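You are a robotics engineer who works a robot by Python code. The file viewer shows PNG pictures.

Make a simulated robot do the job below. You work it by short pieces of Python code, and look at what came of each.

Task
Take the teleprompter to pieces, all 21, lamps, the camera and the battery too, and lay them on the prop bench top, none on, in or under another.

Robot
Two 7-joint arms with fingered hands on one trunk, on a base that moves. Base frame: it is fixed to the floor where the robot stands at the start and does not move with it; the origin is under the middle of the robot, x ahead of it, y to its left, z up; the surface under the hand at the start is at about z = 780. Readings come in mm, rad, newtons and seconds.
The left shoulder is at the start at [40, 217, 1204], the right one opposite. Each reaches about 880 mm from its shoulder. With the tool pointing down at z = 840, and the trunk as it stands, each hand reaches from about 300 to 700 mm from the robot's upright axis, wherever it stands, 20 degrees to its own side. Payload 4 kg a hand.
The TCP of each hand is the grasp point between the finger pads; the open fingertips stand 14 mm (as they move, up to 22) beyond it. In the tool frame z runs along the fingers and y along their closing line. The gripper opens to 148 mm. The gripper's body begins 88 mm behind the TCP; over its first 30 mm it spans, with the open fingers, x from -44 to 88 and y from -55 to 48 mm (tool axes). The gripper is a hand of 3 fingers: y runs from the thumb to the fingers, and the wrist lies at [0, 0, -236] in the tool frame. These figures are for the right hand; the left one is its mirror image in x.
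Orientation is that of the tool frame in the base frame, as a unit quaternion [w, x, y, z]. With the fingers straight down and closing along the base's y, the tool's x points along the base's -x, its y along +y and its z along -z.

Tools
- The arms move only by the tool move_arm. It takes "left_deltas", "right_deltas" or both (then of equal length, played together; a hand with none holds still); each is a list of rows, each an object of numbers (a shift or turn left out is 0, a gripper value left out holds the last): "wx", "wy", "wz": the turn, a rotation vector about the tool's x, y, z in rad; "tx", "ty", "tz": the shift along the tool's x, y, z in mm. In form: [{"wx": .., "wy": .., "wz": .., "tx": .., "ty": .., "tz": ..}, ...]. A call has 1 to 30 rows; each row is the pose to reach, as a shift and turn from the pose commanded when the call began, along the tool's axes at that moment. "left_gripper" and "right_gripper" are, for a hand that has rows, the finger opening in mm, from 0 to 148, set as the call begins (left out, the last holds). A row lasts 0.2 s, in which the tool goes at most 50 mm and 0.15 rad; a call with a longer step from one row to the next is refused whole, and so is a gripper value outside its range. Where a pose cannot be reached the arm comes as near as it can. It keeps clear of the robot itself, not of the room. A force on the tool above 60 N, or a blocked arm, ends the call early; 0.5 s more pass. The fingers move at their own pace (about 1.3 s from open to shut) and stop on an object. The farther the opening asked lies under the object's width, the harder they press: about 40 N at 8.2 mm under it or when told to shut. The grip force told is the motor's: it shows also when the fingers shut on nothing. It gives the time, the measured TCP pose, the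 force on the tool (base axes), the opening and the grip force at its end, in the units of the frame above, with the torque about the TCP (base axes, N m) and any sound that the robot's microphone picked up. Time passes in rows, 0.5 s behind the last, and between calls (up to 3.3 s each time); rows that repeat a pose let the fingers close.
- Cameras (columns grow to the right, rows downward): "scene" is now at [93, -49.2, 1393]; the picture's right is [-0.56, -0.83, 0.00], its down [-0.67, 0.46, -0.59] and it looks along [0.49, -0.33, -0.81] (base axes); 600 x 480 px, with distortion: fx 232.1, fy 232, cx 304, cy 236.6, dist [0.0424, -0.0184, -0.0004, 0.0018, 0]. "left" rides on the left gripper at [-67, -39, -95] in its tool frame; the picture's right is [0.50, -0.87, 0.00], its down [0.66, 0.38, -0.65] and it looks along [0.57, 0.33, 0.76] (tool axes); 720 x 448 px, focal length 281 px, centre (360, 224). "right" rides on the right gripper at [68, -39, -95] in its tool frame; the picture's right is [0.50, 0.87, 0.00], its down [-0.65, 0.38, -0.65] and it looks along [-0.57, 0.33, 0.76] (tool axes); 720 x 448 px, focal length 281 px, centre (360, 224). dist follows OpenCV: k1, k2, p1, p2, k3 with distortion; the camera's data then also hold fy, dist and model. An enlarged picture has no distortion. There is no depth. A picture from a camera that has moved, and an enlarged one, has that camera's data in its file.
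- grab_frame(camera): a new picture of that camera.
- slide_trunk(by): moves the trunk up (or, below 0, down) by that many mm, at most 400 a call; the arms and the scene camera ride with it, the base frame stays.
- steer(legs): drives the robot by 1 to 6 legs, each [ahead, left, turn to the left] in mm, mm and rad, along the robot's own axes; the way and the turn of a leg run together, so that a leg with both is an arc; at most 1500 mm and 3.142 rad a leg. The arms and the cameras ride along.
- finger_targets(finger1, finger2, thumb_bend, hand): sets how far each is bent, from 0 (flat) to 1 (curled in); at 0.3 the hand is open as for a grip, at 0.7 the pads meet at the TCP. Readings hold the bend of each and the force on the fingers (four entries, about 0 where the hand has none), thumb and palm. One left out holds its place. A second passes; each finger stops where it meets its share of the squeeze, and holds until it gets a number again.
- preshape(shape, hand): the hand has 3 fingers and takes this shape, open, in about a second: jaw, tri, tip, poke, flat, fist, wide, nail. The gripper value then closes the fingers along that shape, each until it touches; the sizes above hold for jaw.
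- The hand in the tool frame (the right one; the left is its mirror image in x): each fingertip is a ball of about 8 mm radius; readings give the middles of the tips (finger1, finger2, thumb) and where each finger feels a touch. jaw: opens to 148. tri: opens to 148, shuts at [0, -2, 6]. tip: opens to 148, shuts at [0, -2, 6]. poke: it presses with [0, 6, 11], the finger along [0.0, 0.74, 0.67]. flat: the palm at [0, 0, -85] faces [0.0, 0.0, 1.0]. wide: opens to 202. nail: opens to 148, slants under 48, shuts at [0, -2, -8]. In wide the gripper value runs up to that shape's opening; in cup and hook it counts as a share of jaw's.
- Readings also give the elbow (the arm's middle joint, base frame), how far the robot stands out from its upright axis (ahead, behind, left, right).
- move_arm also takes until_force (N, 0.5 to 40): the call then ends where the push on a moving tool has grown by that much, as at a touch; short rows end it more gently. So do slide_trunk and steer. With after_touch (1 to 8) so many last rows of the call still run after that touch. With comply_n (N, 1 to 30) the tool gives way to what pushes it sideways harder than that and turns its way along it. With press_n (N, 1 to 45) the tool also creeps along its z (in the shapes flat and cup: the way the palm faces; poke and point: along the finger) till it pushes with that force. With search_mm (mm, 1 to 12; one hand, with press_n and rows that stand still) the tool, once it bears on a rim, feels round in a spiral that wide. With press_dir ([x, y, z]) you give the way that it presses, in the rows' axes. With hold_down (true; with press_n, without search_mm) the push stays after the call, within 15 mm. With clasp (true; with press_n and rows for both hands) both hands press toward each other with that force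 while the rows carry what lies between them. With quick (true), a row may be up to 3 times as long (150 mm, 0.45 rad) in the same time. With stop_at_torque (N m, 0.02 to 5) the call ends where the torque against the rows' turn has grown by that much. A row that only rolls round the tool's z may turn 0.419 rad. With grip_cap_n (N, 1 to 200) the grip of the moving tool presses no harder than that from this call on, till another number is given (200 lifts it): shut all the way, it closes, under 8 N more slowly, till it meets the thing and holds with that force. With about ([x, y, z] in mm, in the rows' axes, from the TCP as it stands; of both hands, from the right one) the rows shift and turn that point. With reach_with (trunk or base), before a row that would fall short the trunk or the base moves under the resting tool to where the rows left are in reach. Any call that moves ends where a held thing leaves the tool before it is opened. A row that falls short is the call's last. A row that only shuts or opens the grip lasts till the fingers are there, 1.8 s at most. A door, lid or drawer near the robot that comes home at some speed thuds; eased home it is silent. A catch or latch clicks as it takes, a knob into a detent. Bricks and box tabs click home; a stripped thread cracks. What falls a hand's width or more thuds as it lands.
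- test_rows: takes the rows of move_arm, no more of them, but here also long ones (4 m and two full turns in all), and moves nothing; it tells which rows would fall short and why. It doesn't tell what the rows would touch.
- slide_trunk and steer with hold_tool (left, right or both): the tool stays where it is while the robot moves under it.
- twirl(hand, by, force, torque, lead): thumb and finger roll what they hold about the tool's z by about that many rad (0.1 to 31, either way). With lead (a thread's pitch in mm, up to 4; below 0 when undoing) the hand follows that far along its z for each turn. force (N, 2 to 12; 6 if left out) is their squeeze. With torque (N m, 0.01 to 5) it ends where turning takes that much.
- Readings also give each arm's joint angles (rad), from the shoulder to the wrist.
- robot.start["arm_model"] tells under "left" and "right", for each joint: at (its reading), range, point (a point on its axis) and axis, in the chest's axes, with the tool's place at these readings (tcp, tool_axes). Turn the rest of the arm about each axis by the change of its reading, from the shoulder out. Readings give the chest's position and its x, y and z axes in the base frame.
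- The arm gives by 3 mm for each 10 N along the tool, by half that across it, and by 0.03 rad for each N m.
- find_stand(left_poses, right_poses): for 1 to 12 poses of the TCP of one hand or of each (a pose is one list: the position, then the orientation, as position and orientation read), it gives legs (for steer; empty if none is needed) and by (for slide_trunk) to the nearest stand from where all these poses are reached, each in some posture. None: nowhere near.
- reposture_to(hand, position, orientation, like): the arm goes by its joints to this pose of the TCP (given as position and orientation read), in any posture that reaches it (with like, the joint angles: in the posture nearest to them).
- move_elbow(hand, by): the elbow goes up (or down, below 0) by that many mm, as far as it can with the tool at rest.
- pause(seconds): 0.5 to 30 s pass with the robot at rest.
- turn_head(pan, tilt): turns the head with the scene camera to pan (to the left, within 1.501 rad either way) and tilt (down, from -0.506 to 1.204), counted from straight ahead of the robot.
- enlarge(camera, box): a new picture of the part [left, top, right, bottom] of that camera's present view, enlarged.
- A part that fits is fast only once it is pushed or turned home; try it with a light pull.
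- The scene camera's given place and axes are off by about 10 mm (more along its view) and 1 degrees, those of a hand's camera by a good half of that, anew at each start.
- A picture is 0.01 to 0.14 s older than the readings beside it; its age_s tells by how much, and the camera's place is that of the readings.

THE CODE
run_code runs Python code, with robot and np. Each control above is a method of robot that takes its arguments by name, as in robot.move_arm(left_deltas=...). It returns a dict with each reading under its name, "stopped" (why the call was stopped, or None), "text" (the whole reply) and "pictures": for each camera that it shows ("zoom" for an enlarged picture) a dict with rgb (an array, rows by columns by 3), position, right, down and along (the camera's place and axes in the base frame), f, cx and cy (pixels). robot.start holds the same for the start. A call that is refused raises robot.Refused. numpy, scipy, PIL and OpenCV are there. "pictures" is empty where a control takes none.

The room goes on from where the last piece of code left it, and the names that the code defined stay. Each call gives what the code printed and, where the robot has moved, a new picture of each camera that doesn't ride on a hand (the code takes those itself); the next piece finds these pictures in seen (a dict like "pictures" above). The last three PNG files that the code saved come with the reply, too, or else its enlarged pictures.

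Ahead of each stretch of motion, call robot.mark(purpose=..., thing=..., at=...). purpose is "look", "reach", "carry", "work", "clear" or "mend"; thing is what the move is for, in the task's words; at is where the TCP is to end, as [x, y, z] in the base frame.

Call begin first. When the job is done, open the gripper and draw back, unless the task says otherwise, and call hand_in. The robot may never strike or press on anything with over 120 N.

Request:
begin()

```text
The code runs in /workdir/runs/start0.
time_s: 0.0
left_position: [453.6, -4.3, 1167.1]
left_orientation: [0.0, 0.0, 1.0, -0.001]
left_force: [-1.1, -0.5, 0.2]
left_torque: [0.03, -0.02, 0.03]
left_opening: 147.8
left_gripper_force: 0.2
left_shape: jaw
left_bend: [0.3, 0.3, 0.3]
left_finger forces: [0.0, 0.0, 0.0, 0.0, 0.0, 0.0]
left_fingertips: [[-71.3, 41.4, 5.8], [71.9, 41.2, 5.5], [-0.2, -81.8, 6.6]]
left_joint angles: [1.97, 0.208, -1.482, 1.553, -1.932, 2.161, -0.925]
left_elbow: [374.8, 260.7, 1347.5]
right_position: [318.0, -464.0, 1161.3]
right_orientation: [-0.001, 0.0, 1.0, 0.002]
right_force: [-0.2, -0.6, 0.5]
right_torque: [0.02, -0.02, 0.0]
right_opening: 147.9
right_gripper_force: 0.2
right_shape: jaw
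right_bend: [0.3, 0.3, 0.3]
right_finger forces: [0.0, 0.1, 0.1, 0.1, 0.1, 0.0]
right_fingertips: [[72.2, 40.7, 6.1], [-70.9, 40.9, 6.2], [0.4, -82.0, 5.6]]
right_joint angles: [0.086, 1.92, 0.262, 1.953, -1.871, 2.169, 1.267]
right_elbow: [57.2, -556.6, 1338.1]
trunk travel left (down, up): [-375.0, 131.0]
robot x, y, heading: [-2.6, -0.2, -0.001]
stands out: [547.0, 276.0, 321.0, 636.0]
chest position: [4.3, -2.1, 1203.3]
chest axes: [[1.0, 0.0, -0.0036], [0.0, 1.0, 0.002], [0.0036, -0.002, 1.0]]
head pan, tilt: [-0.6, 0.937]
at 0 s; pictures: scene
```

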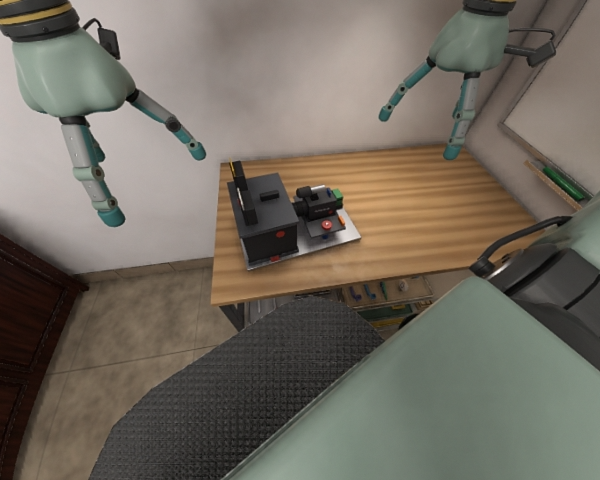

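```python
print(robot.start.keys())
print(robot.start['arm_model'])
from PIL import Image
def save(p,name):
    Image.fromarray(np.asarray(p['rgb']).astype(np.uint8)).save(name)
r=robot.enlarge(camera='scene',box=[215,145,375,280])
print(r['text'])
z0=r['pictures']['zoom']
print({k:v for k,v in z0.items() if k!='rgb'}, z0['rgb'].shape)
save(z0,'z0.png')
for c in ['left','right']:
    r=robot.grab_frame(camera=c)
    p=r['pictures'][c]; print({k:v for k,v in p.items() if k!='rgb'})
    save(p,c+'.png')
print({k:v for k,v in robot.start['pictures']['scene'].items() if k!='rgb'})
```

```text
dict_keys(['stopped', 'text', 'time_s', 'left_position', 'left_orientation', 'left_force', 'left_torque', 'left_opening', 'left_gripper_force', 'left_shape', 'left_bend', 'left_finger forces', 'left_fingertips', 'left_joint angles', 'left_elbow', 'right_position', 'right_orientation', 'right_force', 'right_torque', 'right_opening', 'right_gripper_force', 'right_shape', 'right_bend', 'right_finger forces', 'right_fingertips', 'right_joint angles', 'right_elbow', 'trunk travel left (down, up)', 'robot x, y, heading', 'stands out', 'chest position', 'chest axes', 'head pan, tilt', 'pictures', 'arm_model'])
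{'left': {'at': [1.96995, 0.207, -1.48144, 1.55387, -1.93243, 2.16019, -0.92502], 'range': [[-1.15192, 2.96706], [-0.40143, 2.56563], [-2.56563, 2.56563], [0.03491, 2.51327], [-2.86234, 2.86234], [-2.86234, 2.86234], [-3.00197, 3.00197]], 'point': [[35.7, 148.8, 0.7], [35.7, 219.0, 0.5], [134.4, 241.6, 42.5], [369.2, 265.0, 145.4], [411.1, 185.4, 172.0], [443.0, 2.0, 204.3], [443.3, 1.8, 149.3]], 'axis': [[0.0, -1.0, 0.002], [-0.392, 0.0018, 0.92], [-0.9004, -0.2062, -0.3832], [0.4073, -0.0891, -0.909], [-0.1686, 0.9708, -0.1707], [0.5179, 0.6932, 0.5012], [-0.0061, 0.0031, 1.0]], 'slides': [False, False, False, False, False, False, False], 'tcp': [444.4, 1.3, -31.4], 'tool_axes': [[-1.0, -0.0003, -0.0061], [-0.0002, 1.0, -0.0031], [0.0061, -0.0031, -1.0]]}, 'right': {'at': [0.085, 1.91951, 0.26162, 1.95285, -1.87064, 2.16875, 1.26763], 'range': [[-1.15192, 2.96706], [-0.40143, 2.56563], [-2.56563, 2.56563], [0.03491, 2.51327], [-2.86234, 2.86234], [-2.86234, 2.86234], [-3.00197, 3.00197]], 'point': [[35.7, -144.0, 1.2], [35.7, -214.2, 1.4], [32.4, -317.1, 38.9], [53.0, -554.5, 136.2], [141.3, -541.2, 165.1], [308.3, -459.5, 198.4], [308.6, -459.6, 143.4]], 'axis': [[0.0, -1.0, 0.002], [-0.9961, -0.0002, -0.0884], [-0.0302, -0.9391, 0.3422], [-0.3379, 0.3318, 0.8808], [0.8842, 0.4327, 0.1762], [0.2617, 0.8251, -0.5008], [0.0061, -0.0027, -1.0]], 'slides': [False, False, False, False, False, False, False], 'tcp': [309.7, -460.1, -37.3], 'tool_axes': [[-1.0, 0.0002, -0.0061], [0.0002, 1.0, -0.0027], [0.0061, -0.0027, -1.0]]}}
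3.56 times; it has an f, cx and cy of its own
{'position': array([  93. ,  -49.2, 1393. ]), 'right': array([-5.643e-01, -8.255e-01,  4.000e-04]), 'down': array([-0.6672,  0.4559, -0.5891]), 'along': array([ 0.4861, -0.3327, -0.8081]), 'f': 826.8, 'cx': 332.0, 'cy': 324.2, 'age_s': 0.018} (479, 600, 3)
{'position': array([ 520.3,  -42.3, 1262.2]), 'right': array([-0.4997, -0.8663,  0.0019]), 'down': array([-0.6549,  0.3792,  0.6537]), 'along': array([-0.567 ,  0.3254, -0.7568]), 'f': 280.8, 'cx': 360.0, 'cy': 224.0, 'age_s': 0.03}
{'position': array([ 250.9, -504. , 1257.1]), 'right': array([-0.4993,  0.8664,  0.0019]), 'down': array([0.6571, 0.3772, 0.6526]), 'along': array([ 0.5647,  0.3271, -0.7578]), 'f': 280.8, 'cx': 360.0, 'cy': 224.0, 'age_s': 0.041}
{'position': array([  93. ,  -49.2, 1393. ]), 'right': array([-5.643e-01, -8.255e-01,  4.000e-04]), 'down': array([-0.6672,  0.4559, -0.5891]), 'along': array([ 0.4861, -0.3327, -0.8081]), 'f': 232.1, 'cx': 304.0, 'cy': 236.6, 'fy': 232.0, 'dist': array([ 0.0424, -0.0184, -0.0004,  0.0018,  0.    ]), 'model': 'radial', 'age_s': 0.018}
at 0 s; pictures: z0.png, left.png, right.png
```

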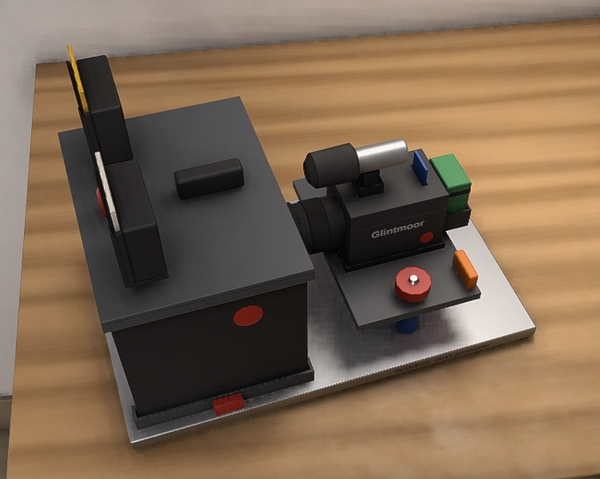

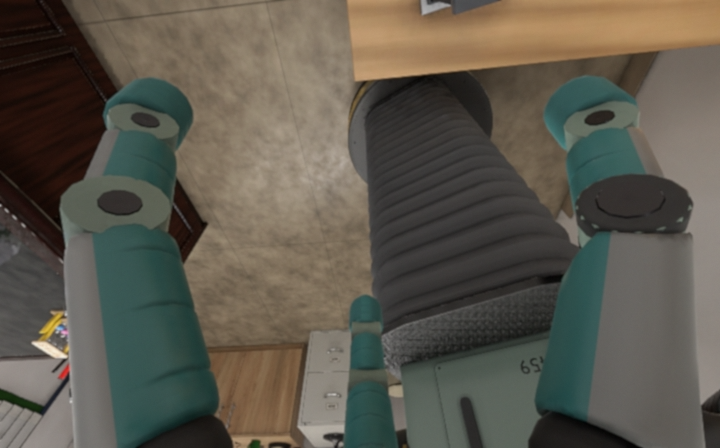

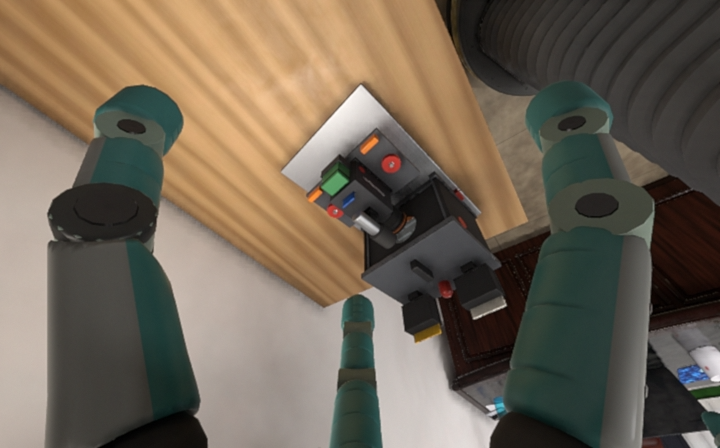

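```python
S={}
def zoom(cam,box,name,scale=None):
    r=robot.enlarge(camera=cam,box=[int(b) for b in box]); p=r['pictures']['zoom']; S[name]=p
    im=Image.fromarray(np.asarray(p['rgb']).astype(np.uint8))
    if scale: im=im.resize((int(im.width*scale),int(im.height*scale)),Image.LANCZOS)
    im.save(name+'.png'); return p
S['z0']=z0
zoom('right',[270,70,530,360],'r0',2)
zoom('scene',[280,170,370,255],'s1',2)
zoom('scene',[220,150,310,275],'s2',2)
for k in ['r0','s1','s2']: print(S[k]['rgb'].shape,S[k]['f'])
```

```text
(448, 720, 3) 433.7
(479, 600, 3) 1309.7
(479, 600, 3) 893.1
at 0 s; pictures: r0.png, s1.png, s2.png
```

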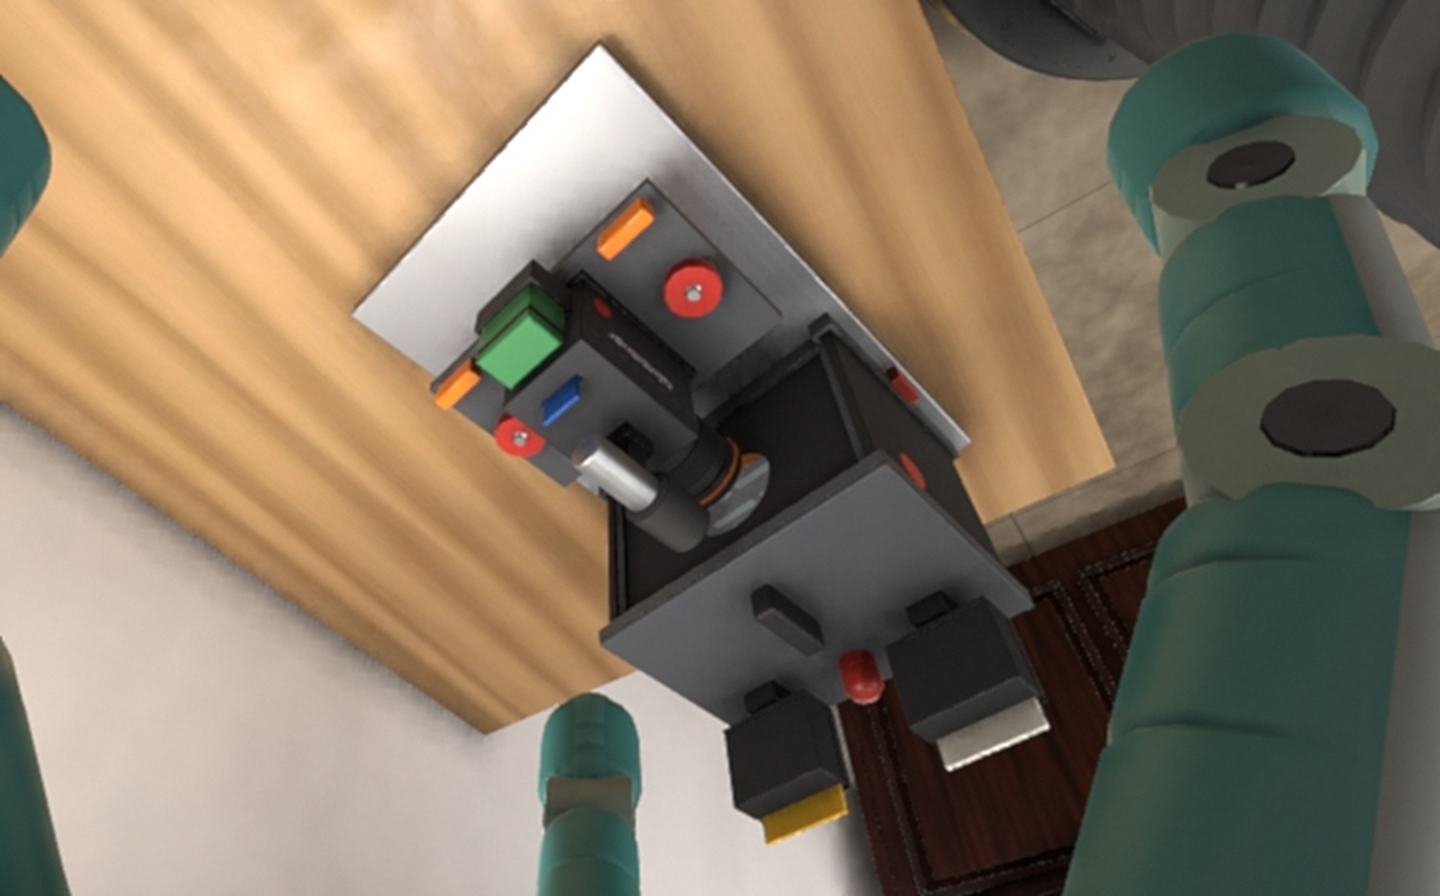

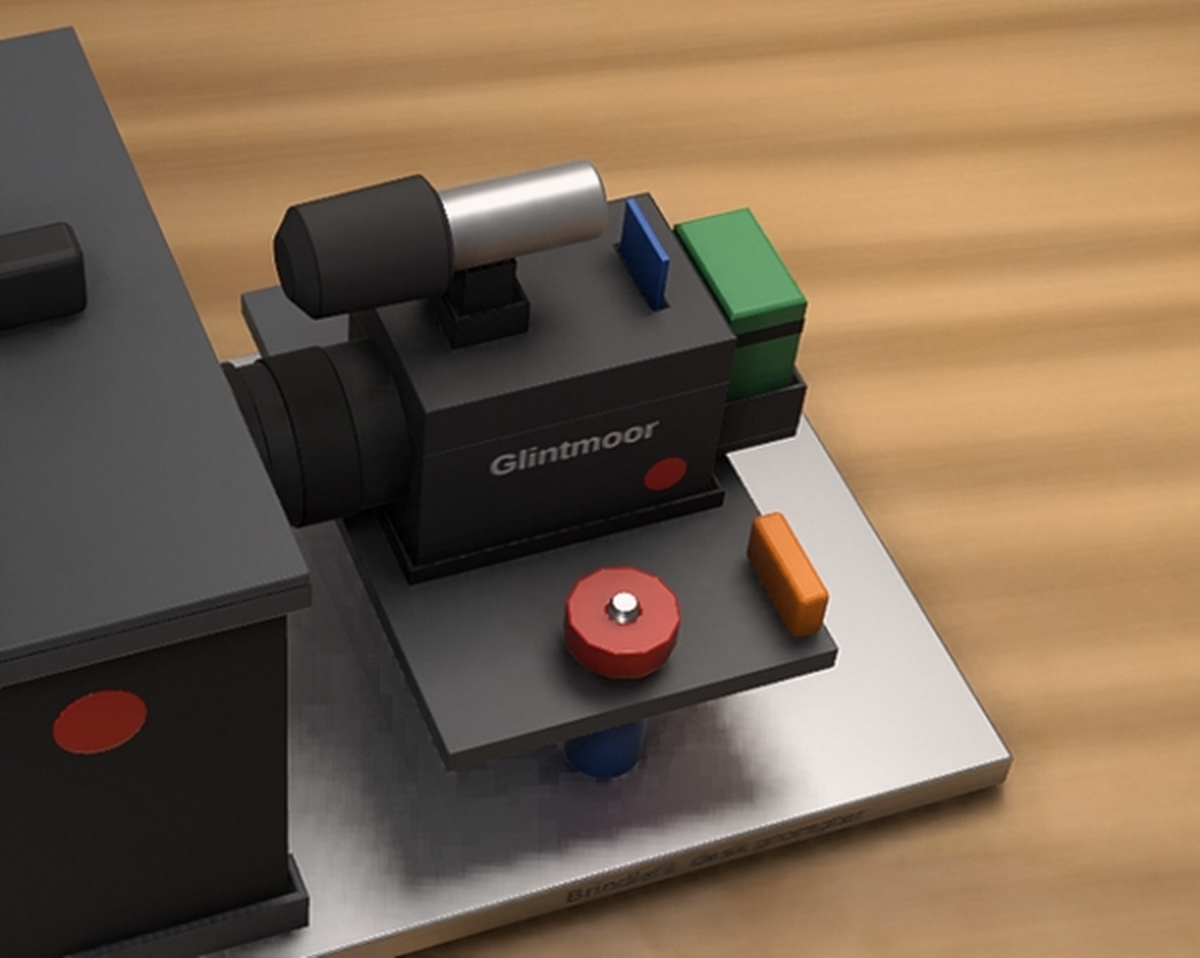

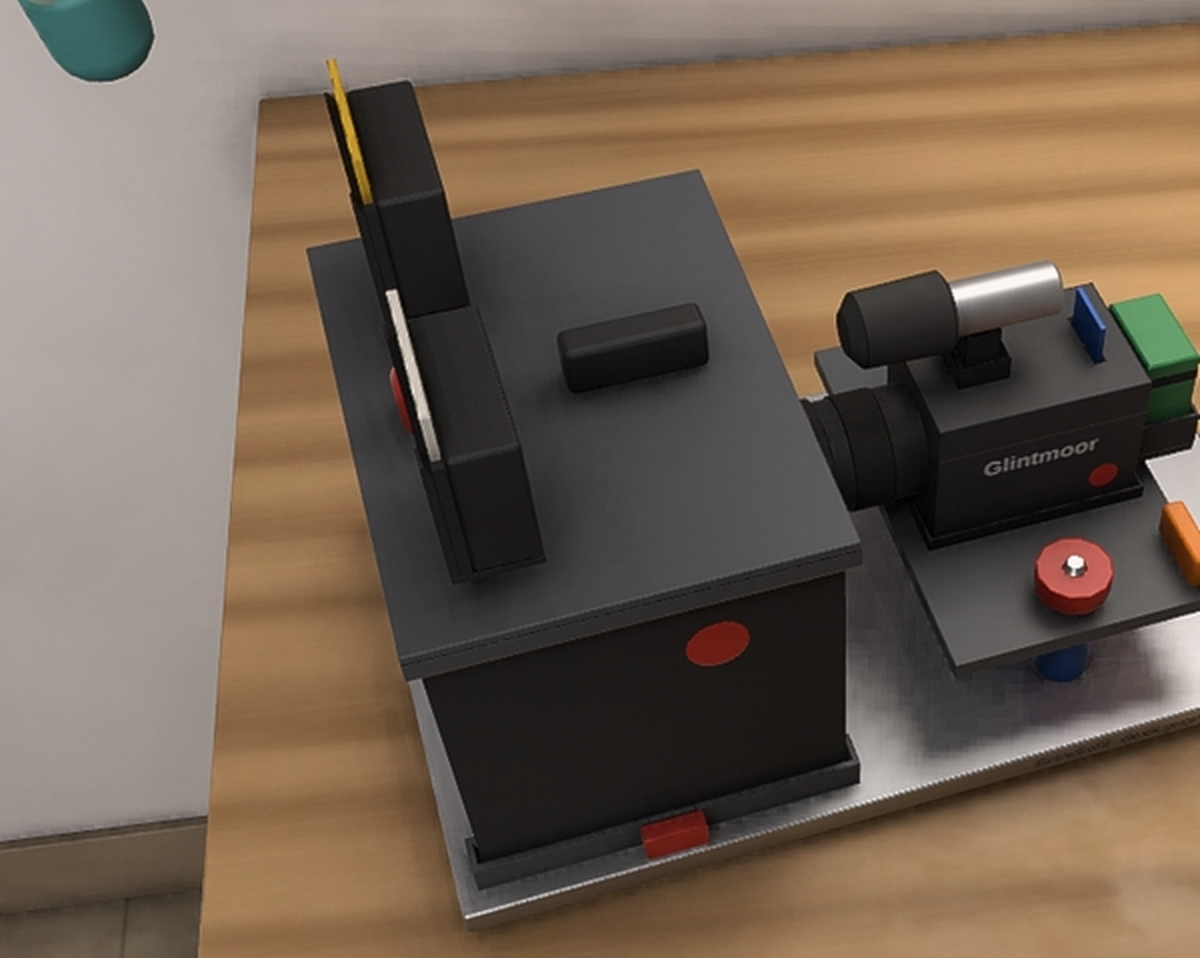

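```python
import cv2
from scipy.spatial.transform import Rotation as Rot
np.set_printoptions(precision=1,suppress=True,linewidth=160)
def ray(p,u,v):
    if 'dist' in p:
        K=np.array([[p['f'],0,p['cx']],[0,p.get('fy',p['f']),p['cy']],[0,0,1]])
        x,y=cv2.undistortPoints(np.array([[[u,v]]],float),K,np.array(p['dist']))[0,0]
    else: x,y=(u-p['cx'])/p['f'],(v-p['cy'])/p['f']
    d=np.array(p['along'])+x*np.array(p['right'])+y*np.array(p['down'])
    return np.array(p['position'],float),d/np.linalg.norm(d)
def onz(p,u,v,z):
    o,d=ray(p,u,v); return o+d*(z-o[2])/d[2]
def tri(obs):
    A=np.zeros((3,3));b=np.zeros(3);R=[]
    for p,u,v in obs:
        o,d=ray(p,u,v);M=np.eye(3)-np.outer(d,d);A+=M;b+=M@o;R.append((o,M))
    X=np.linalg.solve(A,b); return X,max(np.linalg.norm(M@(X-o)) for o,M in R)
def proj(p,X):
    d=np.array(X,float)-p['position']; z=d@p['along']; x=d@p['right']/z; y=d@p['down']/z
    if 'dist' in p:
        k1,k2,p1,p2,k3=p['dist'];r2=x*x+y*y;s=1+k1*r2+k2*r2*r2+k3*r2**3
        x,y=x*s+2*p1*x*y+p2*(r2+2*x*x),y*s+p1*(r2+2*y*y)+2*p2*x*y
    return np.array([p['cx']+p['f']*x,p['cy']+p.get('fy',p['f'])*y])
sc=robot.start['pictures']['scene'];S['sc0']=sc
for n,(u,v) in dict(nl=(211,304),fl=(220,162),fr=(463,143),r=(540,222),nr=(470,268)).items(): print(n,onz(sc,u,v,780))
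pairs={'plate near right':(('s1',1012,757),('r0',599,44)),
'plate near left':(('s2',465,917),('r0',970,440)),
'nut stud':(('s1',624,602),('r0',694,295)),
'roof near right':(('s2',860,545),('r0',885,462)),
'roof far right':(('s2',699,171),('r0',600,637)),
'roof near left':(('s2',400,659),('r0',1033,604)),
'batt near right':(('s1',806,302),('r0',527,302)),
'shelf near left':(('s1',449,755),('r0',782,316)),
'shelf near right':(('s1',835,649),('r0',647,180)),
'yellow far':(('s2',331,61),('r0',769,843)),
'yellow near':(('s2',366,200),('r0',847,812)),
'white far':(('s2',392,291),('r0',949,769)),
'white near':(('s2',434,458),('r0',1048,727)),
'table far left':(('s2',260,100),('r0',486,735)),
}
for n,o in pairs.items(): print(n,*tri([(S[k],u/2,v/2) for k,u,v in o]))
print(tri([(sc,211,304),(S['r0'],1115/2,467/2)]))
```

```text
nl [417.8  30.7 780. ]
fl [ 984.1 -228.4  780. ]
fr [  489.  -1184.2   780. ]
r [  68.6 -983.1  780. ]
nr [  94.3 -637.6  780. ]
plate near right [ 349.6 -444.   795.4] 2.0498986104771526
plate near left [445.9 -94.9 790.8] 2.942694347556732
nut stud [ 414.7 -351.   861.4] 0.69208187297211
roof near right [ 411.6 -252.1  940. ] 0.35021691744766
roof far right [ 597.5 -302.9  941.5] 4.839776553105891
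roof near left [ 451.9 -107.2  939.1] 2.8573269905701784
batt near right [ 442.  -430.7  901.4] 1.5928762812068449
shelf near left [ 411.1 -293.6  840.6] 0.301809218217523
shelf near right [ 381.9 -398.8  841.9] 0.9062535796449496
yellow far [ 617.7 -181.8 1026.5] 5.660046026036747
yellow near [ 565.4 -165.8 1020.2] 1.5241171390851107
white far [ 507.9 -152.  1025.7] 3.5019101654442952
white near [ 454.6 -135.3 1019.2] 2.798270690648944
table far left [ 956.2 -224.   784.8] 7.64654666845557
(array([418.1,  30.9, 773.6]), np.float64(2.769176326738833))
at 0 s; pictures: none, as the robot has not moved
```

```python
zoom('scene',[400,40,600,280],'s3',1.7)
zoom('scene',[190,230,470,380],'s4',2)
zoom('left',[330,0,720,250],'l0',1.6)
```

```text
at 0 s; pictures: s3.png, s4.png, l0.png
```

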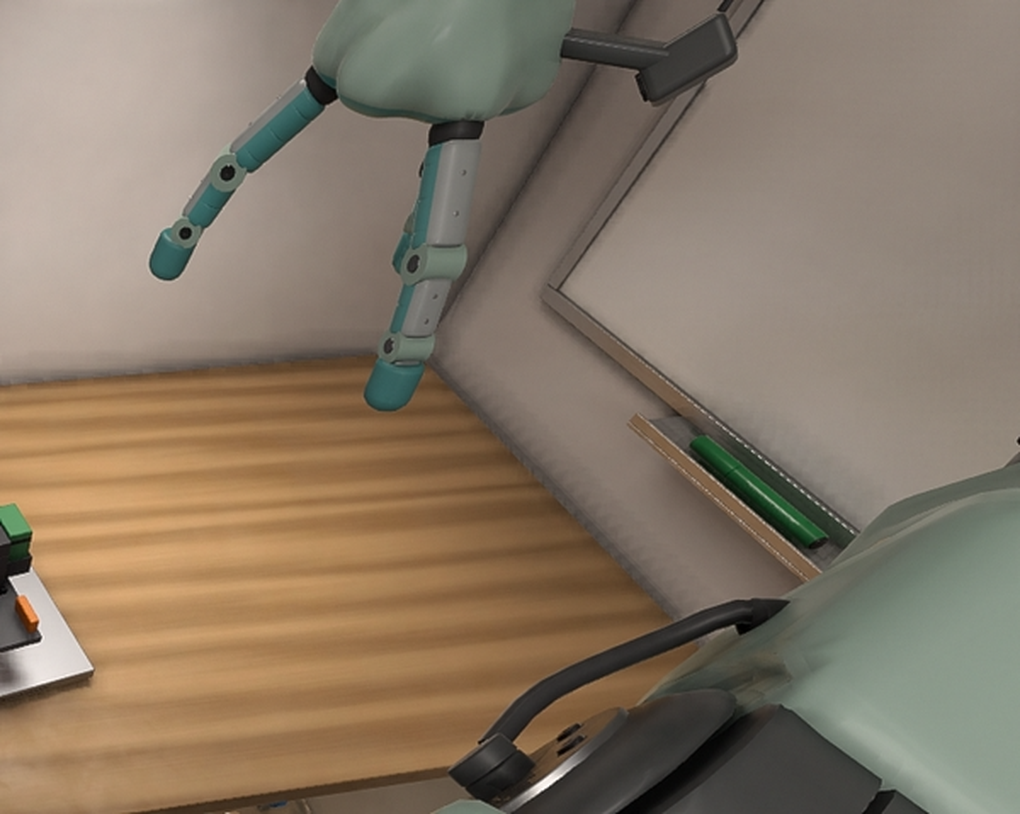

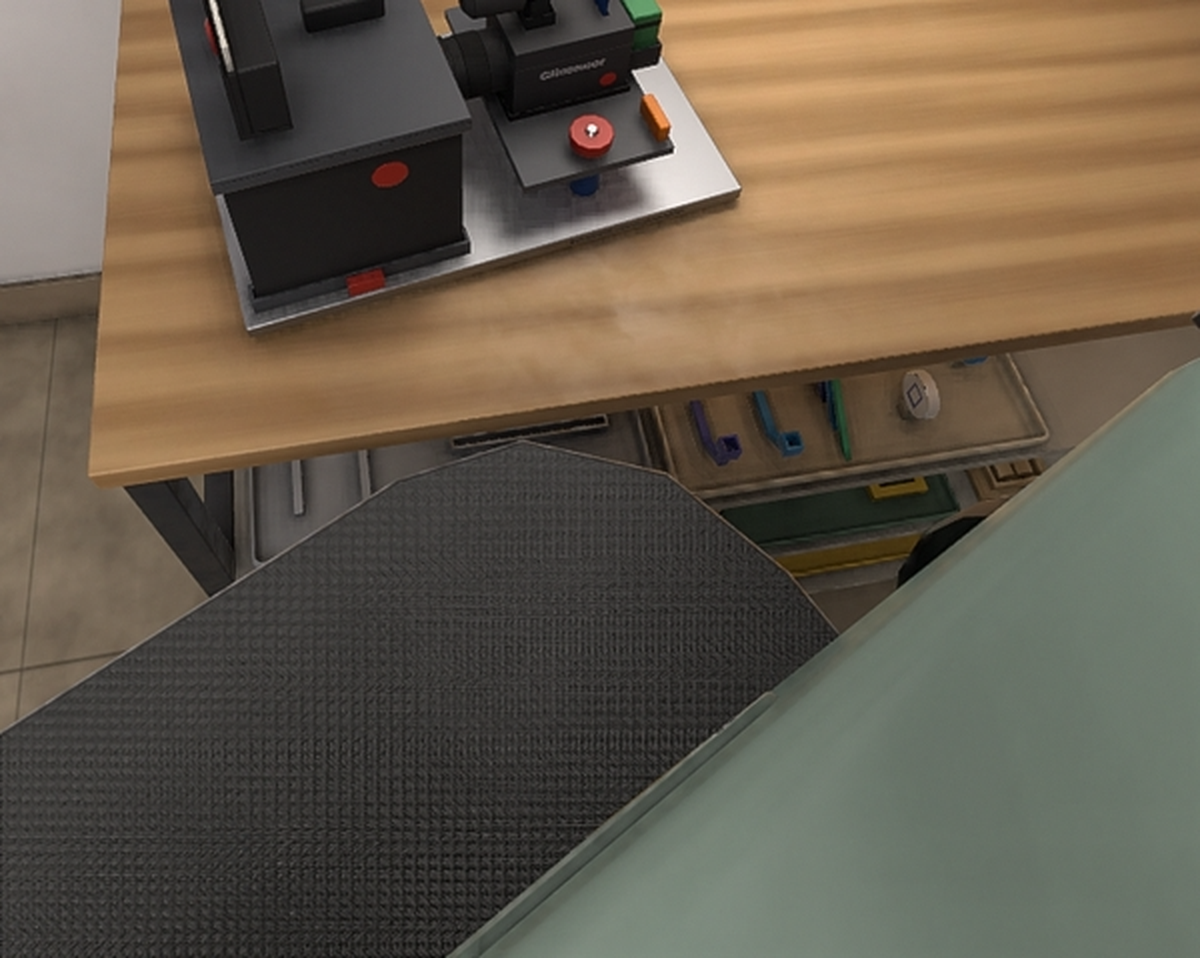

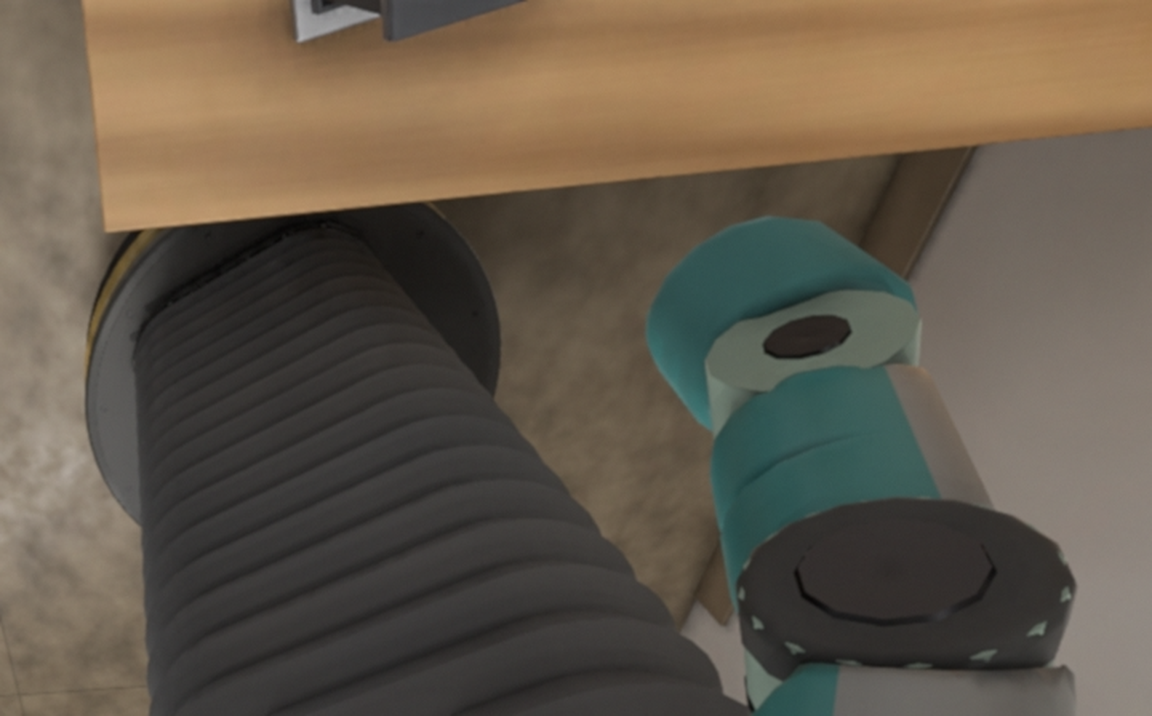

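```python
AM=robot.start['arm_model']
st=dict(robot.start)
def Rq(q): return Rot.from_quat([q[1],q[2],q[3],q[0]]).as_matrix()
def qR(R):
    q=Rot.from_matrix(R).as_quat(); return [float(q[3]),float(q[0]),float(q[1]),float(q[2])]
def rv(v): return Rot.from_rotvec(np.array(v,float)).as_matrix()
def fk_c(h,q):
    m=AM[h];R=np.eye(3);t=np.zeros(3);pts=[];axs=[]
    for i in range(7):
        a=np.array(m['axis'][i]);a=a/np.linalg.norm(a);p=np.array(m['point'][i])
        pts.append(R@p+t);axs.append(R@a)
        Ri=rv(a*(q[i]-m['at'][i])); t=t+R@(p-Ri@p);R=R@Ri
    return R@np.array(m['tcp'])+t,R@np.array(m['tool_axes']).T,np.array(pts),np.array(axs)
def chest(s=None):
    s=s or st; return np.array(s['chest position']),np.array(s['chest axes']).T
def fk(h,q,ch=None):
    c,C=ch or chest();p,R,pts,axs=fk_c(h,q);return c+C@p,C@R,pts@C.T+c
for h in ['left','right']:
    p,R,pts=fk(h,st[h+'_joint angles']);print(p,st[h+'_position'],pts[3],st[h+'_elbow']);print(np.linalg.norm(pts[3]-pts[1]),np.linalg.norm(pts[5]-pts[3]))
for z in (775,780,785):
    A=onz(S['s4'],45,238,z);B=onz(S['s4'],595,157,z);C=onz(S['s2'],130,50,z)
    print(z,A,B,C,np.degrees(np.arctan2(*(B-A)[1::-1])),np.degrees(np.arctan2(*(C-A)[1::-1])),np.linalg.norm(C-A))
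print(tri([(S['s4'],45,238),(S['l0'],106/1.6,231/1.6),(S['r0'],1115/2,467/2)]))
print(tri([(S['s2'],465/2,917/2),(S['l0'],298/1.6,41/1.6),(S['r0'],970/2,440/2)]))
print(tri([(S['s2'],400/2,659/2),(S['l0'],390/1.6,40/1.6),(S['r0'],1033/2,604/2)]))
print(onz(S['l0'],106/1.6,231/1.6,780),onz(S['l0'],1150/1.6,126/1.6,780))
print('wall foot',onz(S['l0'],900/1.6,158/1.6,0),onz(S['l0'],700/1.6,600/1.6,0))
print('right edge',onz(S['s3'],430/1.7,360/1.7,780),onz(S['s3'],690/1.7,640/1.7,780))
```

```text
[ 448.8   -0.2 1170.3] [453.6, -4.3, 1167.1] [ 374.   263.  1347.9] [374.8, 260.7, 1347.5]
366.51854419244427 279.43754015228797
[ 313.9 -462.2 1164.4] [318.0, -464.0, 1161.3] [  57.6 -556.8 1338.4] [57.2, -556.6, 1338.1]
366.43591517070524 279.41461440958074
775 [420.7  31.5 775. ] [ 100.5 -640.6  775. ] [ 983.7 -228.8  775. ] -115.47268355224395 -24.80692828757244 620.2825032064252
780 [418.   30.8 780. ] [ 100.4 -635.8  780. ] [ 976.5 -227.3  780. ] -115.47268355224395 -24.80692828757244 615.2640363520043
785 [415.4  30.2 785. ] [ 100.4 -631.   785. ] [ 969.3 -225.9  785. ] -115.47268355224395 -24.80692828757243 610.2455694975836
(array([418.4,  27.6, 774.7]), np.float64(4.693821739372951))
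(array([447. , -96.4, 790.6]), np.float64(3.929525519937937))
(array([ 454.3, -106.8,  937.1]), np.float64(4.06731753137748))
[421.4  22.5 780. ] [ 197.2 -464.   780. ]
wall foot [-202.3 -858.3    0. ] [-906.6 -551.9    0. ]
right edge [  479.9 -1173.1   780. ] [  50.  -961.6  780. ]
at 0 s; pictures: none, as the robot has not moved
```

```python
TH=np.radians(-25.2);TO=np.array([418.,29.,0]);EA=np.array([np.cos(TH),np.sin(TH),0]);EB=np.array([np.sin(TH),-np.cos(TH),0]);EZ=np.array([0,0,1.])
def T(a,b,z=780): return TO+a*EA+b*EB+z*EZ
def toT(p): d=np.array(p,float)-TO; return np.array([d@EA,d@EB,p[2]])
PH=-0.27;PO=np.array([446.,-95.,0]);PX=np.array([np.cos(PH),np.sin(PH),0]);PY=np.array([-np.sin(PH),np.cos(PH),0])
def P(x,y,z): return PO+x*PX+y*PY+z*EZ
def toP(p): d=np.array(p,float)-PO; return np.array([d@PX,d@PY,p[2]])
cmd={}
def meas(h): return np.array(st[h+'_position'],float),Rq(st[h+'_orientation'])
def upd(r):
    for k,v in r.items():
        if k!='pictures': st[k]=v
def resync(hs=('left','right')):
    for h in hs: cmd[h]=meas(h)
resync()
def mark(p,t,at): robot.mark(purpose=p,thing=t,at=[round(float(x),1) for x in at])
def drive(x,y,th,**kw):
    x0,y0,t0=st['robot x, y, heading'];d=np.array([x-x0,y-y0]);dt=th-t0
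    c,s=np.cos(t0),np.sin(t0);l=np.array([c*d[0]+s*d[1],-s*d[0]+c*d[1]])
    if abs(dt)>1e-4:
        M=np.array([[np.sin(dt),-(1-np.cos(dt))],[1-np.cos(dt),np.sin(dt)]])/dt;l=np.linalg.solve(M,l)
    r=robot.steer(legs=[[float(l[0]),float(l[1]),float(dt)]],**kw);upd(r);resync();return r
g=T(-310,380);print(g)
mark('reach','white lamp filter',[413,-308,1167])
r=drive(g[0],g[1],-0.27);print(r['text'])
r=robot.turn_head(pan=-0.1,tilt=0.9);upd(r)
```

```text
[ -24.3 -182.8  780. ]
time_s: 2.6
left_position: [412.9, -313.3, 1168.8]
left_orientation: [-0.001, 0.134, 0.991, 0.0]
left_force: [-0.1, -0.6, -0.3]
left_torque: [-0.02, 0.02, -0.03]
left_opening: 147.8
left_gripper_force: 0.0
left_shape: jaw
left_bend: [0.3, 0.3, 0.3]
left_finger forces: [0.0, 0.0, 0.1, 0.0, 0.1, 0.1]
left_fingertips: [[-71.3, 41.4, 5.8], [71.9, 41.2, 5.5], [-0.2, -81.8, 6.6]]
left_joint angles: [1.97, 0.206, -1.482, 1.552, -1.932, 2.161, -0.927]
left_elbow: [406.7, -37.6, 1350.0]
right_position: [162.7, -722.0, 1161.1]
right_orientation: [-0.001, 0.134, 0.991, 0.0]
right_force: [-0.2, -0.3, -0.1]
right_torque: [0.04, 0.02, 0.02]
right_opening: 147.9
right_gripper_force: 0.0
right_shape: jaw
right_bend: [0.3, 0.3, 0.3]
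right_finger forces: [0.1, 0.0, 0.0, 0.0, 0.0, 0.0]
right_fingertips: [[72.2, 40.7, 6.1], [-70.9, 40.9, 6.2], [0.4, -82.0, 5.6]]
right_joint angles: [0.084, 1.92, 0.262, 1.951, -1.869, 2.168, 1.265]
right_elbow: [-111.0, -744.8, 1340.0]
trunk travel left (down, up): [-375.0, 131.0]
robot x, y, heading: [-25.2, -193.8, -0.272]
stands out: [548.0, 276.0, 322.0, 635.0]
chest position: [-18.0, -192.2, 1202.3]
chest axes: [[0.9641, -0.2654, -0.0036], [0.2654, 0.9641, 0.0011], [0.0032, -0.002, 1.0]]
head pan, tilt: [-0.6, 0.937]
at 4 s; pictures: scene
```

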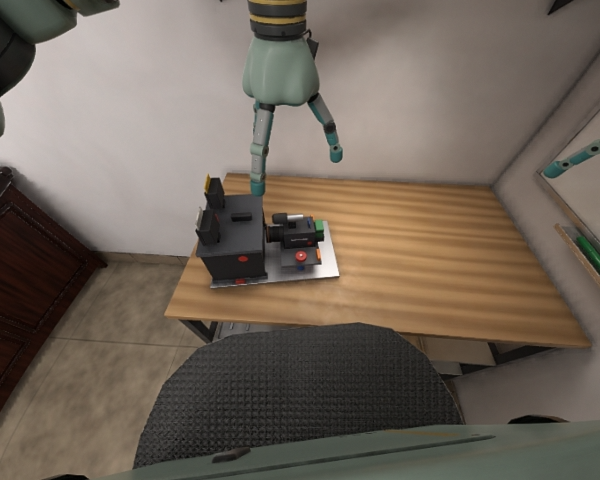

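```python
def tag(p,cam):
    p['cam']=cam
    if cam!='scene': p['tool']=meas(cam)
    return p
def mosaic(cam,box,name,mag=5.5):
    W,H=(600,480) if cam=='scene' else (720,448)
    tw,th=W/mag,H/mag;l,t,r_,b=box
    nx=max(1,int(np.ceil((r_-l)/(tw*0.9))));ny=max(1,int(np.ceil((b-t)/(th*0.9))))
    tiles=[]
    for cy in (np.linspace(t+th/2,b-th/2,ny) if ny>1 else [(t+b)/2]):
        for cx in (np.linspace(l+tw/2,r_-tw/2,nx) if nx>1 else [(l+r_)/2]):
            cx=min(max(cx,tw/2),W-tw/2);cy=min(max(cy,th/2),H-th/2)
            tiles.append(robot.enlarge(camera=cam,box=[int(cx-tw/2),int(cy-th/2),int(cx+tw/2),int(cy+th/2)])['pictures']['zoom'])
    f=float(np.mean([p['f'] for p in tiles]))
    ex=[( (0-p['cx'])/p['f'],(0-p['cy'])/p['f'],(p['rgb'].shape[1]-p['cx'])/p['f'],(p['rgb'].shape[0]-p['cy'])/p['f']) for p in tiles];ex=np.array(ex)
    x0,y0,x1,y1=ex[:,0].min(),ex[:,1].min(),ex[:,2].max(),ex[:,3].max()
    w,h=int((x1-x0)*f),int((y1-y0)*f);cx,cy=-x0*f,-y0*f
    acc=np.zeros((h,w,3),np.float32);wt=np.zeros((h,w),np.float32)+1e-6
    for p in tiles:
        s=f/p['f'];M=np.array([[s,0,cx-s*p['cx']],[0,s,cy-s*p['cy']]]);hh,ww=p['rgb'].shape[:2]
        m=np.minimum.outer(np.minimum(np.arange(hh)+1,hh-np.arange(hh)),np.minimum(np.arange(ww)+1,ww-np.arange(ww))).astype(np.float32)**2
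        m=cv2.warpAffine(m,M,(w,h));acc+=cv2.warpAffine(np.asarray(p['rgb'],np.float32),M,(w,h),borderMode=cv2.BORDER_REPLICATE)*m[...,None];wt+=m
    q={k:tiles[0][k] for k in ('position','right','down','along')};q.update(f=f,cx=cx,cy=cy,rgb=(acc/wt[...,None]).clip(0,255).astype(np.uint8))
    S[name]=tag(q,cam);return q
def show(name,box=None,scale=1,gamma=0.65,out=None,grid=100,pts=None):
    p=S[name];im=np.asarray(p['rgb']).astype(np.uint8)
    im=(255*(im/255.)**gamma).astype(np.uint8)
    l,t,r_,b=box or (0,0,im.shape[1],im.shape[0]);im=np.ascontiguousarray(im[t:b,l:r_])
    if scale!=1: im=cv2.resize(im,None,fx=scale,fy=scale,interpolation=cv2.INTER_CUBIC if scale>1 else cv2.INTER_AREA)
    if pts is not None:
        for X in pts:
            u,v=(proj(p,X)-[l,t])*scale
            if abs(u)<1e4 and abs(v)<1e4: cv2.circle(im,(int(round(u)),int(round(v))),2,(0,255,255),-1)
    Image.fromarray(im).save((out or name)+'.png');print(name,im.shape,'offset',(l,t),'scale',scale)
for k in ['z0','s1','s2','s3','s4','sc0']: S[k]['cam']='scene'
for k,c in [('r0','right'),('l0','left')]: S[k]['cam']=c;S[k]['tool']=(np.array(robot.start[c+'_position']),Rq(robot.start[c+'_orientation']))
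S['sc1']=tag(seen['scene'],'scene')
mosaic('scene',[160,165,350,325],'A');show('A')
p=robot.grab_frame(camera='right')['pictures']['right'];S['r1']=tag(p,'right');show('r1')
print(st['head pan, tilt'],S['A']['position'])
```

```text
A (876, 1038, 3) offset (0, 0) scale 1
r1 (448, 720, 3) offset (0, 0) scale 1
[-0.101, 0.901] [  79.6 -230.2 1396.1]
at 4 s; pictures: A.png, r1.png
```

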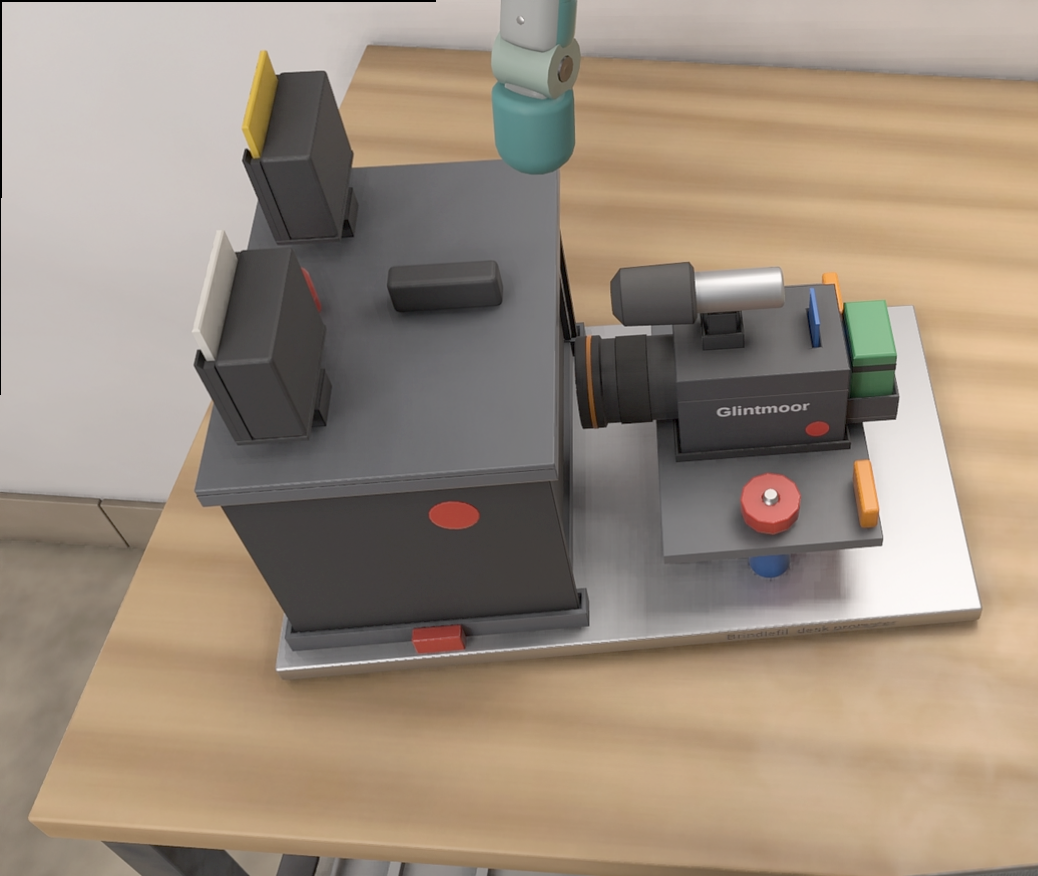

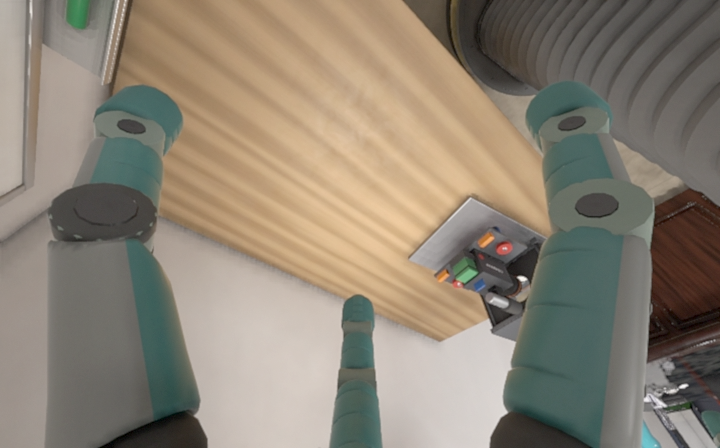

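```python
from scipy.optimize import least_squares
CAL={c:np.zeros(6) for c in ('scene','left','right')}
OBS={};KNOWN={};ZK={}
def cal(p,x=None):
    x=CAL[p['cam']] if x is None else x
    M=np.array([p['right'],p['down'],p['along']],float).T;U,_,Vt=np.linalg.svd(M);M=U@Vt
    q=dict(p);q['position']=np.array(p['position'])+M@x[:3];M2=M@rv(x[3:]);q['right'],q['down'],q['along']=M2.T;return q
def V(n): return cal(S[n])
def ob(view,d,scale=1,off=(0,0)):
    for k,(u,v) in d.items(): OBS.setdefault(k,{})[view]=(u/scale+off[0],v/scale+off[1])
def ba(verbose=True):
    names=[k for k in OBS if len(OBS[k])>=2 or k in KNOWN or k in ZK]
    X0=[KNOWN[k] if k in KNOWN else (tri([(V(v),*uv) for v,uv in OBS[k].items()])[0] if len(OBS[k])>1 else onz(V(list(OBS[k])[0]),*list(OBS[k].values())[0],ZK[k])) for k in names]
    cams=['scene','left','right']
    def res(x,rep=False):
        C={c:x[6*i:6*i+6] for i,c in enumerate(cams)};X=x[18:].reshape(-1,3);out=[];vs={};R=[]
        for c in cams:
            s=(8,8,14,.015,.015,.015) if c=='scene' else (5,5,5,.009,.009,.009);out+=list(C[c]/np.array(s))
        for k,Xk in zip(names,X):
            for v,uv in OBS[k].items():
                if v not in vs: vs[v]=cal(S[v],C[S[v]['cam']])
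                p=vs[v];dist=(Xk-p['position'])@p['along'];e=(proj(p,Xk)-uv)*dist/p['f'];out+=list(e/(0.4+0.001*dist));R.append((np.linalg.norm(e),k,v))
            if k in KNOWN: out+=list((Xk-KNOWN[k])/1.0)
            if k in ZK: out.append((Xk[2]-ZK[k])/1.0)
        return R if rep else np.array(out)
    x=np.concatenate([CAL[c] for c in cams]+[np.ravel(X0)]);sol=least_squares(res,x,loss='soft_l1',f_scale=2,x_scale=np.r_[[1,1,1,.002,.002,.002]*3,np.ones(len(x)-18)],max_nfev=30)
    for i,c in enumerate(cams): CAL[c]=sol.x[6*i:6*i+6]
    global PT;PT=dict(zip(names,sol.x[18:].reshape(-1,3)))
    R=sorted(res(sol.x,True),reverse=True)
    for c in cams: print(c,CAL[c][:3],np.degrees(CAL[c][3:]).round(2).tolist())
    print('rms',np.sqrt(np.mean([r[0]**2 for r in R])).round(2),[(round(a,1),b,c) for a,b,c in R[:4]])
    if verbose:
        for k in names: print(k,len(OBS[k]),toP(PT[k]))
ob('s1',dict(pl_nr=(1012,757),stud_n=(624,602),bat_nr=(806,302),sh_nl=(449,755),sh_nr=(835,649),dot_cam=(665,473),roof_nr=(308,575),roof_fr=(73,28),bat_fr=(750,209),cam_nr=(736,337)),2)
ob('s2',dict(pl_nl=(465,917),roof_nr=(860,545),roof_fr=(699,171),roof_nl=(400,659),yel_f=(331,61),yel_n=(366,200),wh_f=(392,291),wh_n=(434,458),t_fl=(260,100),dot_wall=(717,643),stud_n=(1075,564)),2)
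ob('s4',dict(t_nl=(90,476)),2)
ob('r0',dict(pl_nr=(599,44),pl_nl=(970,440),pl_fr=(353,316),stud_n=(694,295),roof_nr=(885,462),roof_fr=(600,637),roof_nl=(1033,604),sh_nl=(782,316),sh_nr=(647,180),yel_f=(769,843),yel_n=(847,812),wh_f=(949,769),wh_n=(1048,727),t_fl=(486,735),t_nl=(1115,467),dot_cam=(603,307),dot_wall=(912,471),bat_nr=(528,303),bat_fr=(475,364)),2)
ob('l0',dict(t_nl=(106,231),pl_nl=(298,41),roof_nl=(390,40)),1.6)
ob('A',dict(pl_nr=(981,606),pl_nl=(277,670),pl_fr=(913,307),stud_n=(770,495),roof_nr=(558,470),roof_nl=(196,489),sh_nl=(664,556),sh_nr=(882,538),yel_f=(264,53),yel_n=(250,133),wh_f=(221,232),wh_n=(200,333),t_fl=(367,45),t_nl=(29,820),dot_cam=(817,429),dot_wall=(454,515),bat_nr=(895,356),bat_fr=(885,300),cam_nr=(847,372)))
ba()
show('A',(170,30,400,460),2.4,out='a1')
```

```text
scene [-9.7 -0.6 14.2] [-0.22, 0.81, -1.17]
left [ 1.2  2.2 -0. ] [-0.29, -0.04, -0.06]
right [-1.6 -0.9 -0.5] [0.03, -0.14, -0.08]
rms 2.0 [(np.float64(10.2), 'yel_n', 's2'), (np.float64(9.8), 'wh_n', 's2'), (np.float64(3.5), 'bat_nr', 'r0'), (np.float64(2.8), 'roof_fr', 'r0')]
pl_nr 3 [   3.6 -363.5  792.1]
stud_n 4 [  41.3 -254.8  854.6]
bat_nr 3 [  91.4 -322.8  894.3]
sh_nl 3 [  21.5 -200.9  835.3]
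sh_nr 3 [  22.7 -310.3  836.3]
dot_cam 3 [  80.3 -282.6  854.3]
roof_nr 4 [  10.8 -159.2  934.1]
roof_fr 3 [ 206.9 -156.8  932.8]
bat_fr 3 [ 130.1 -321.8  896.1]
cam_nr 2 [  77.6 -295.   903.9]
pl_nl 4 [ -0.7  -3.2 788. ]
roof_nl 4 [  9.3 -10.2 934.5]
yel_f 3 [ 191.5  -34.2 1017.9]
yel_n 3 [ 136.1  -36.6 1017.7]
wh_f 3 [  75.9  -35.7 1019. ]
wh_n 3 [  21.3  -37.6 1018.7]
t_fl 3 [531.   13.4 771.7]
dot_wall 3 [  14.2 -109.5  896.6]
t_nl 4 [-61.6 107.8 772.3]
pl_fr 2 [ 217.1 -359.9  792.1]
A (1032, 552, 3) offset (170, 30) scale 2.4
at 4 s; pictures: a1.png
```

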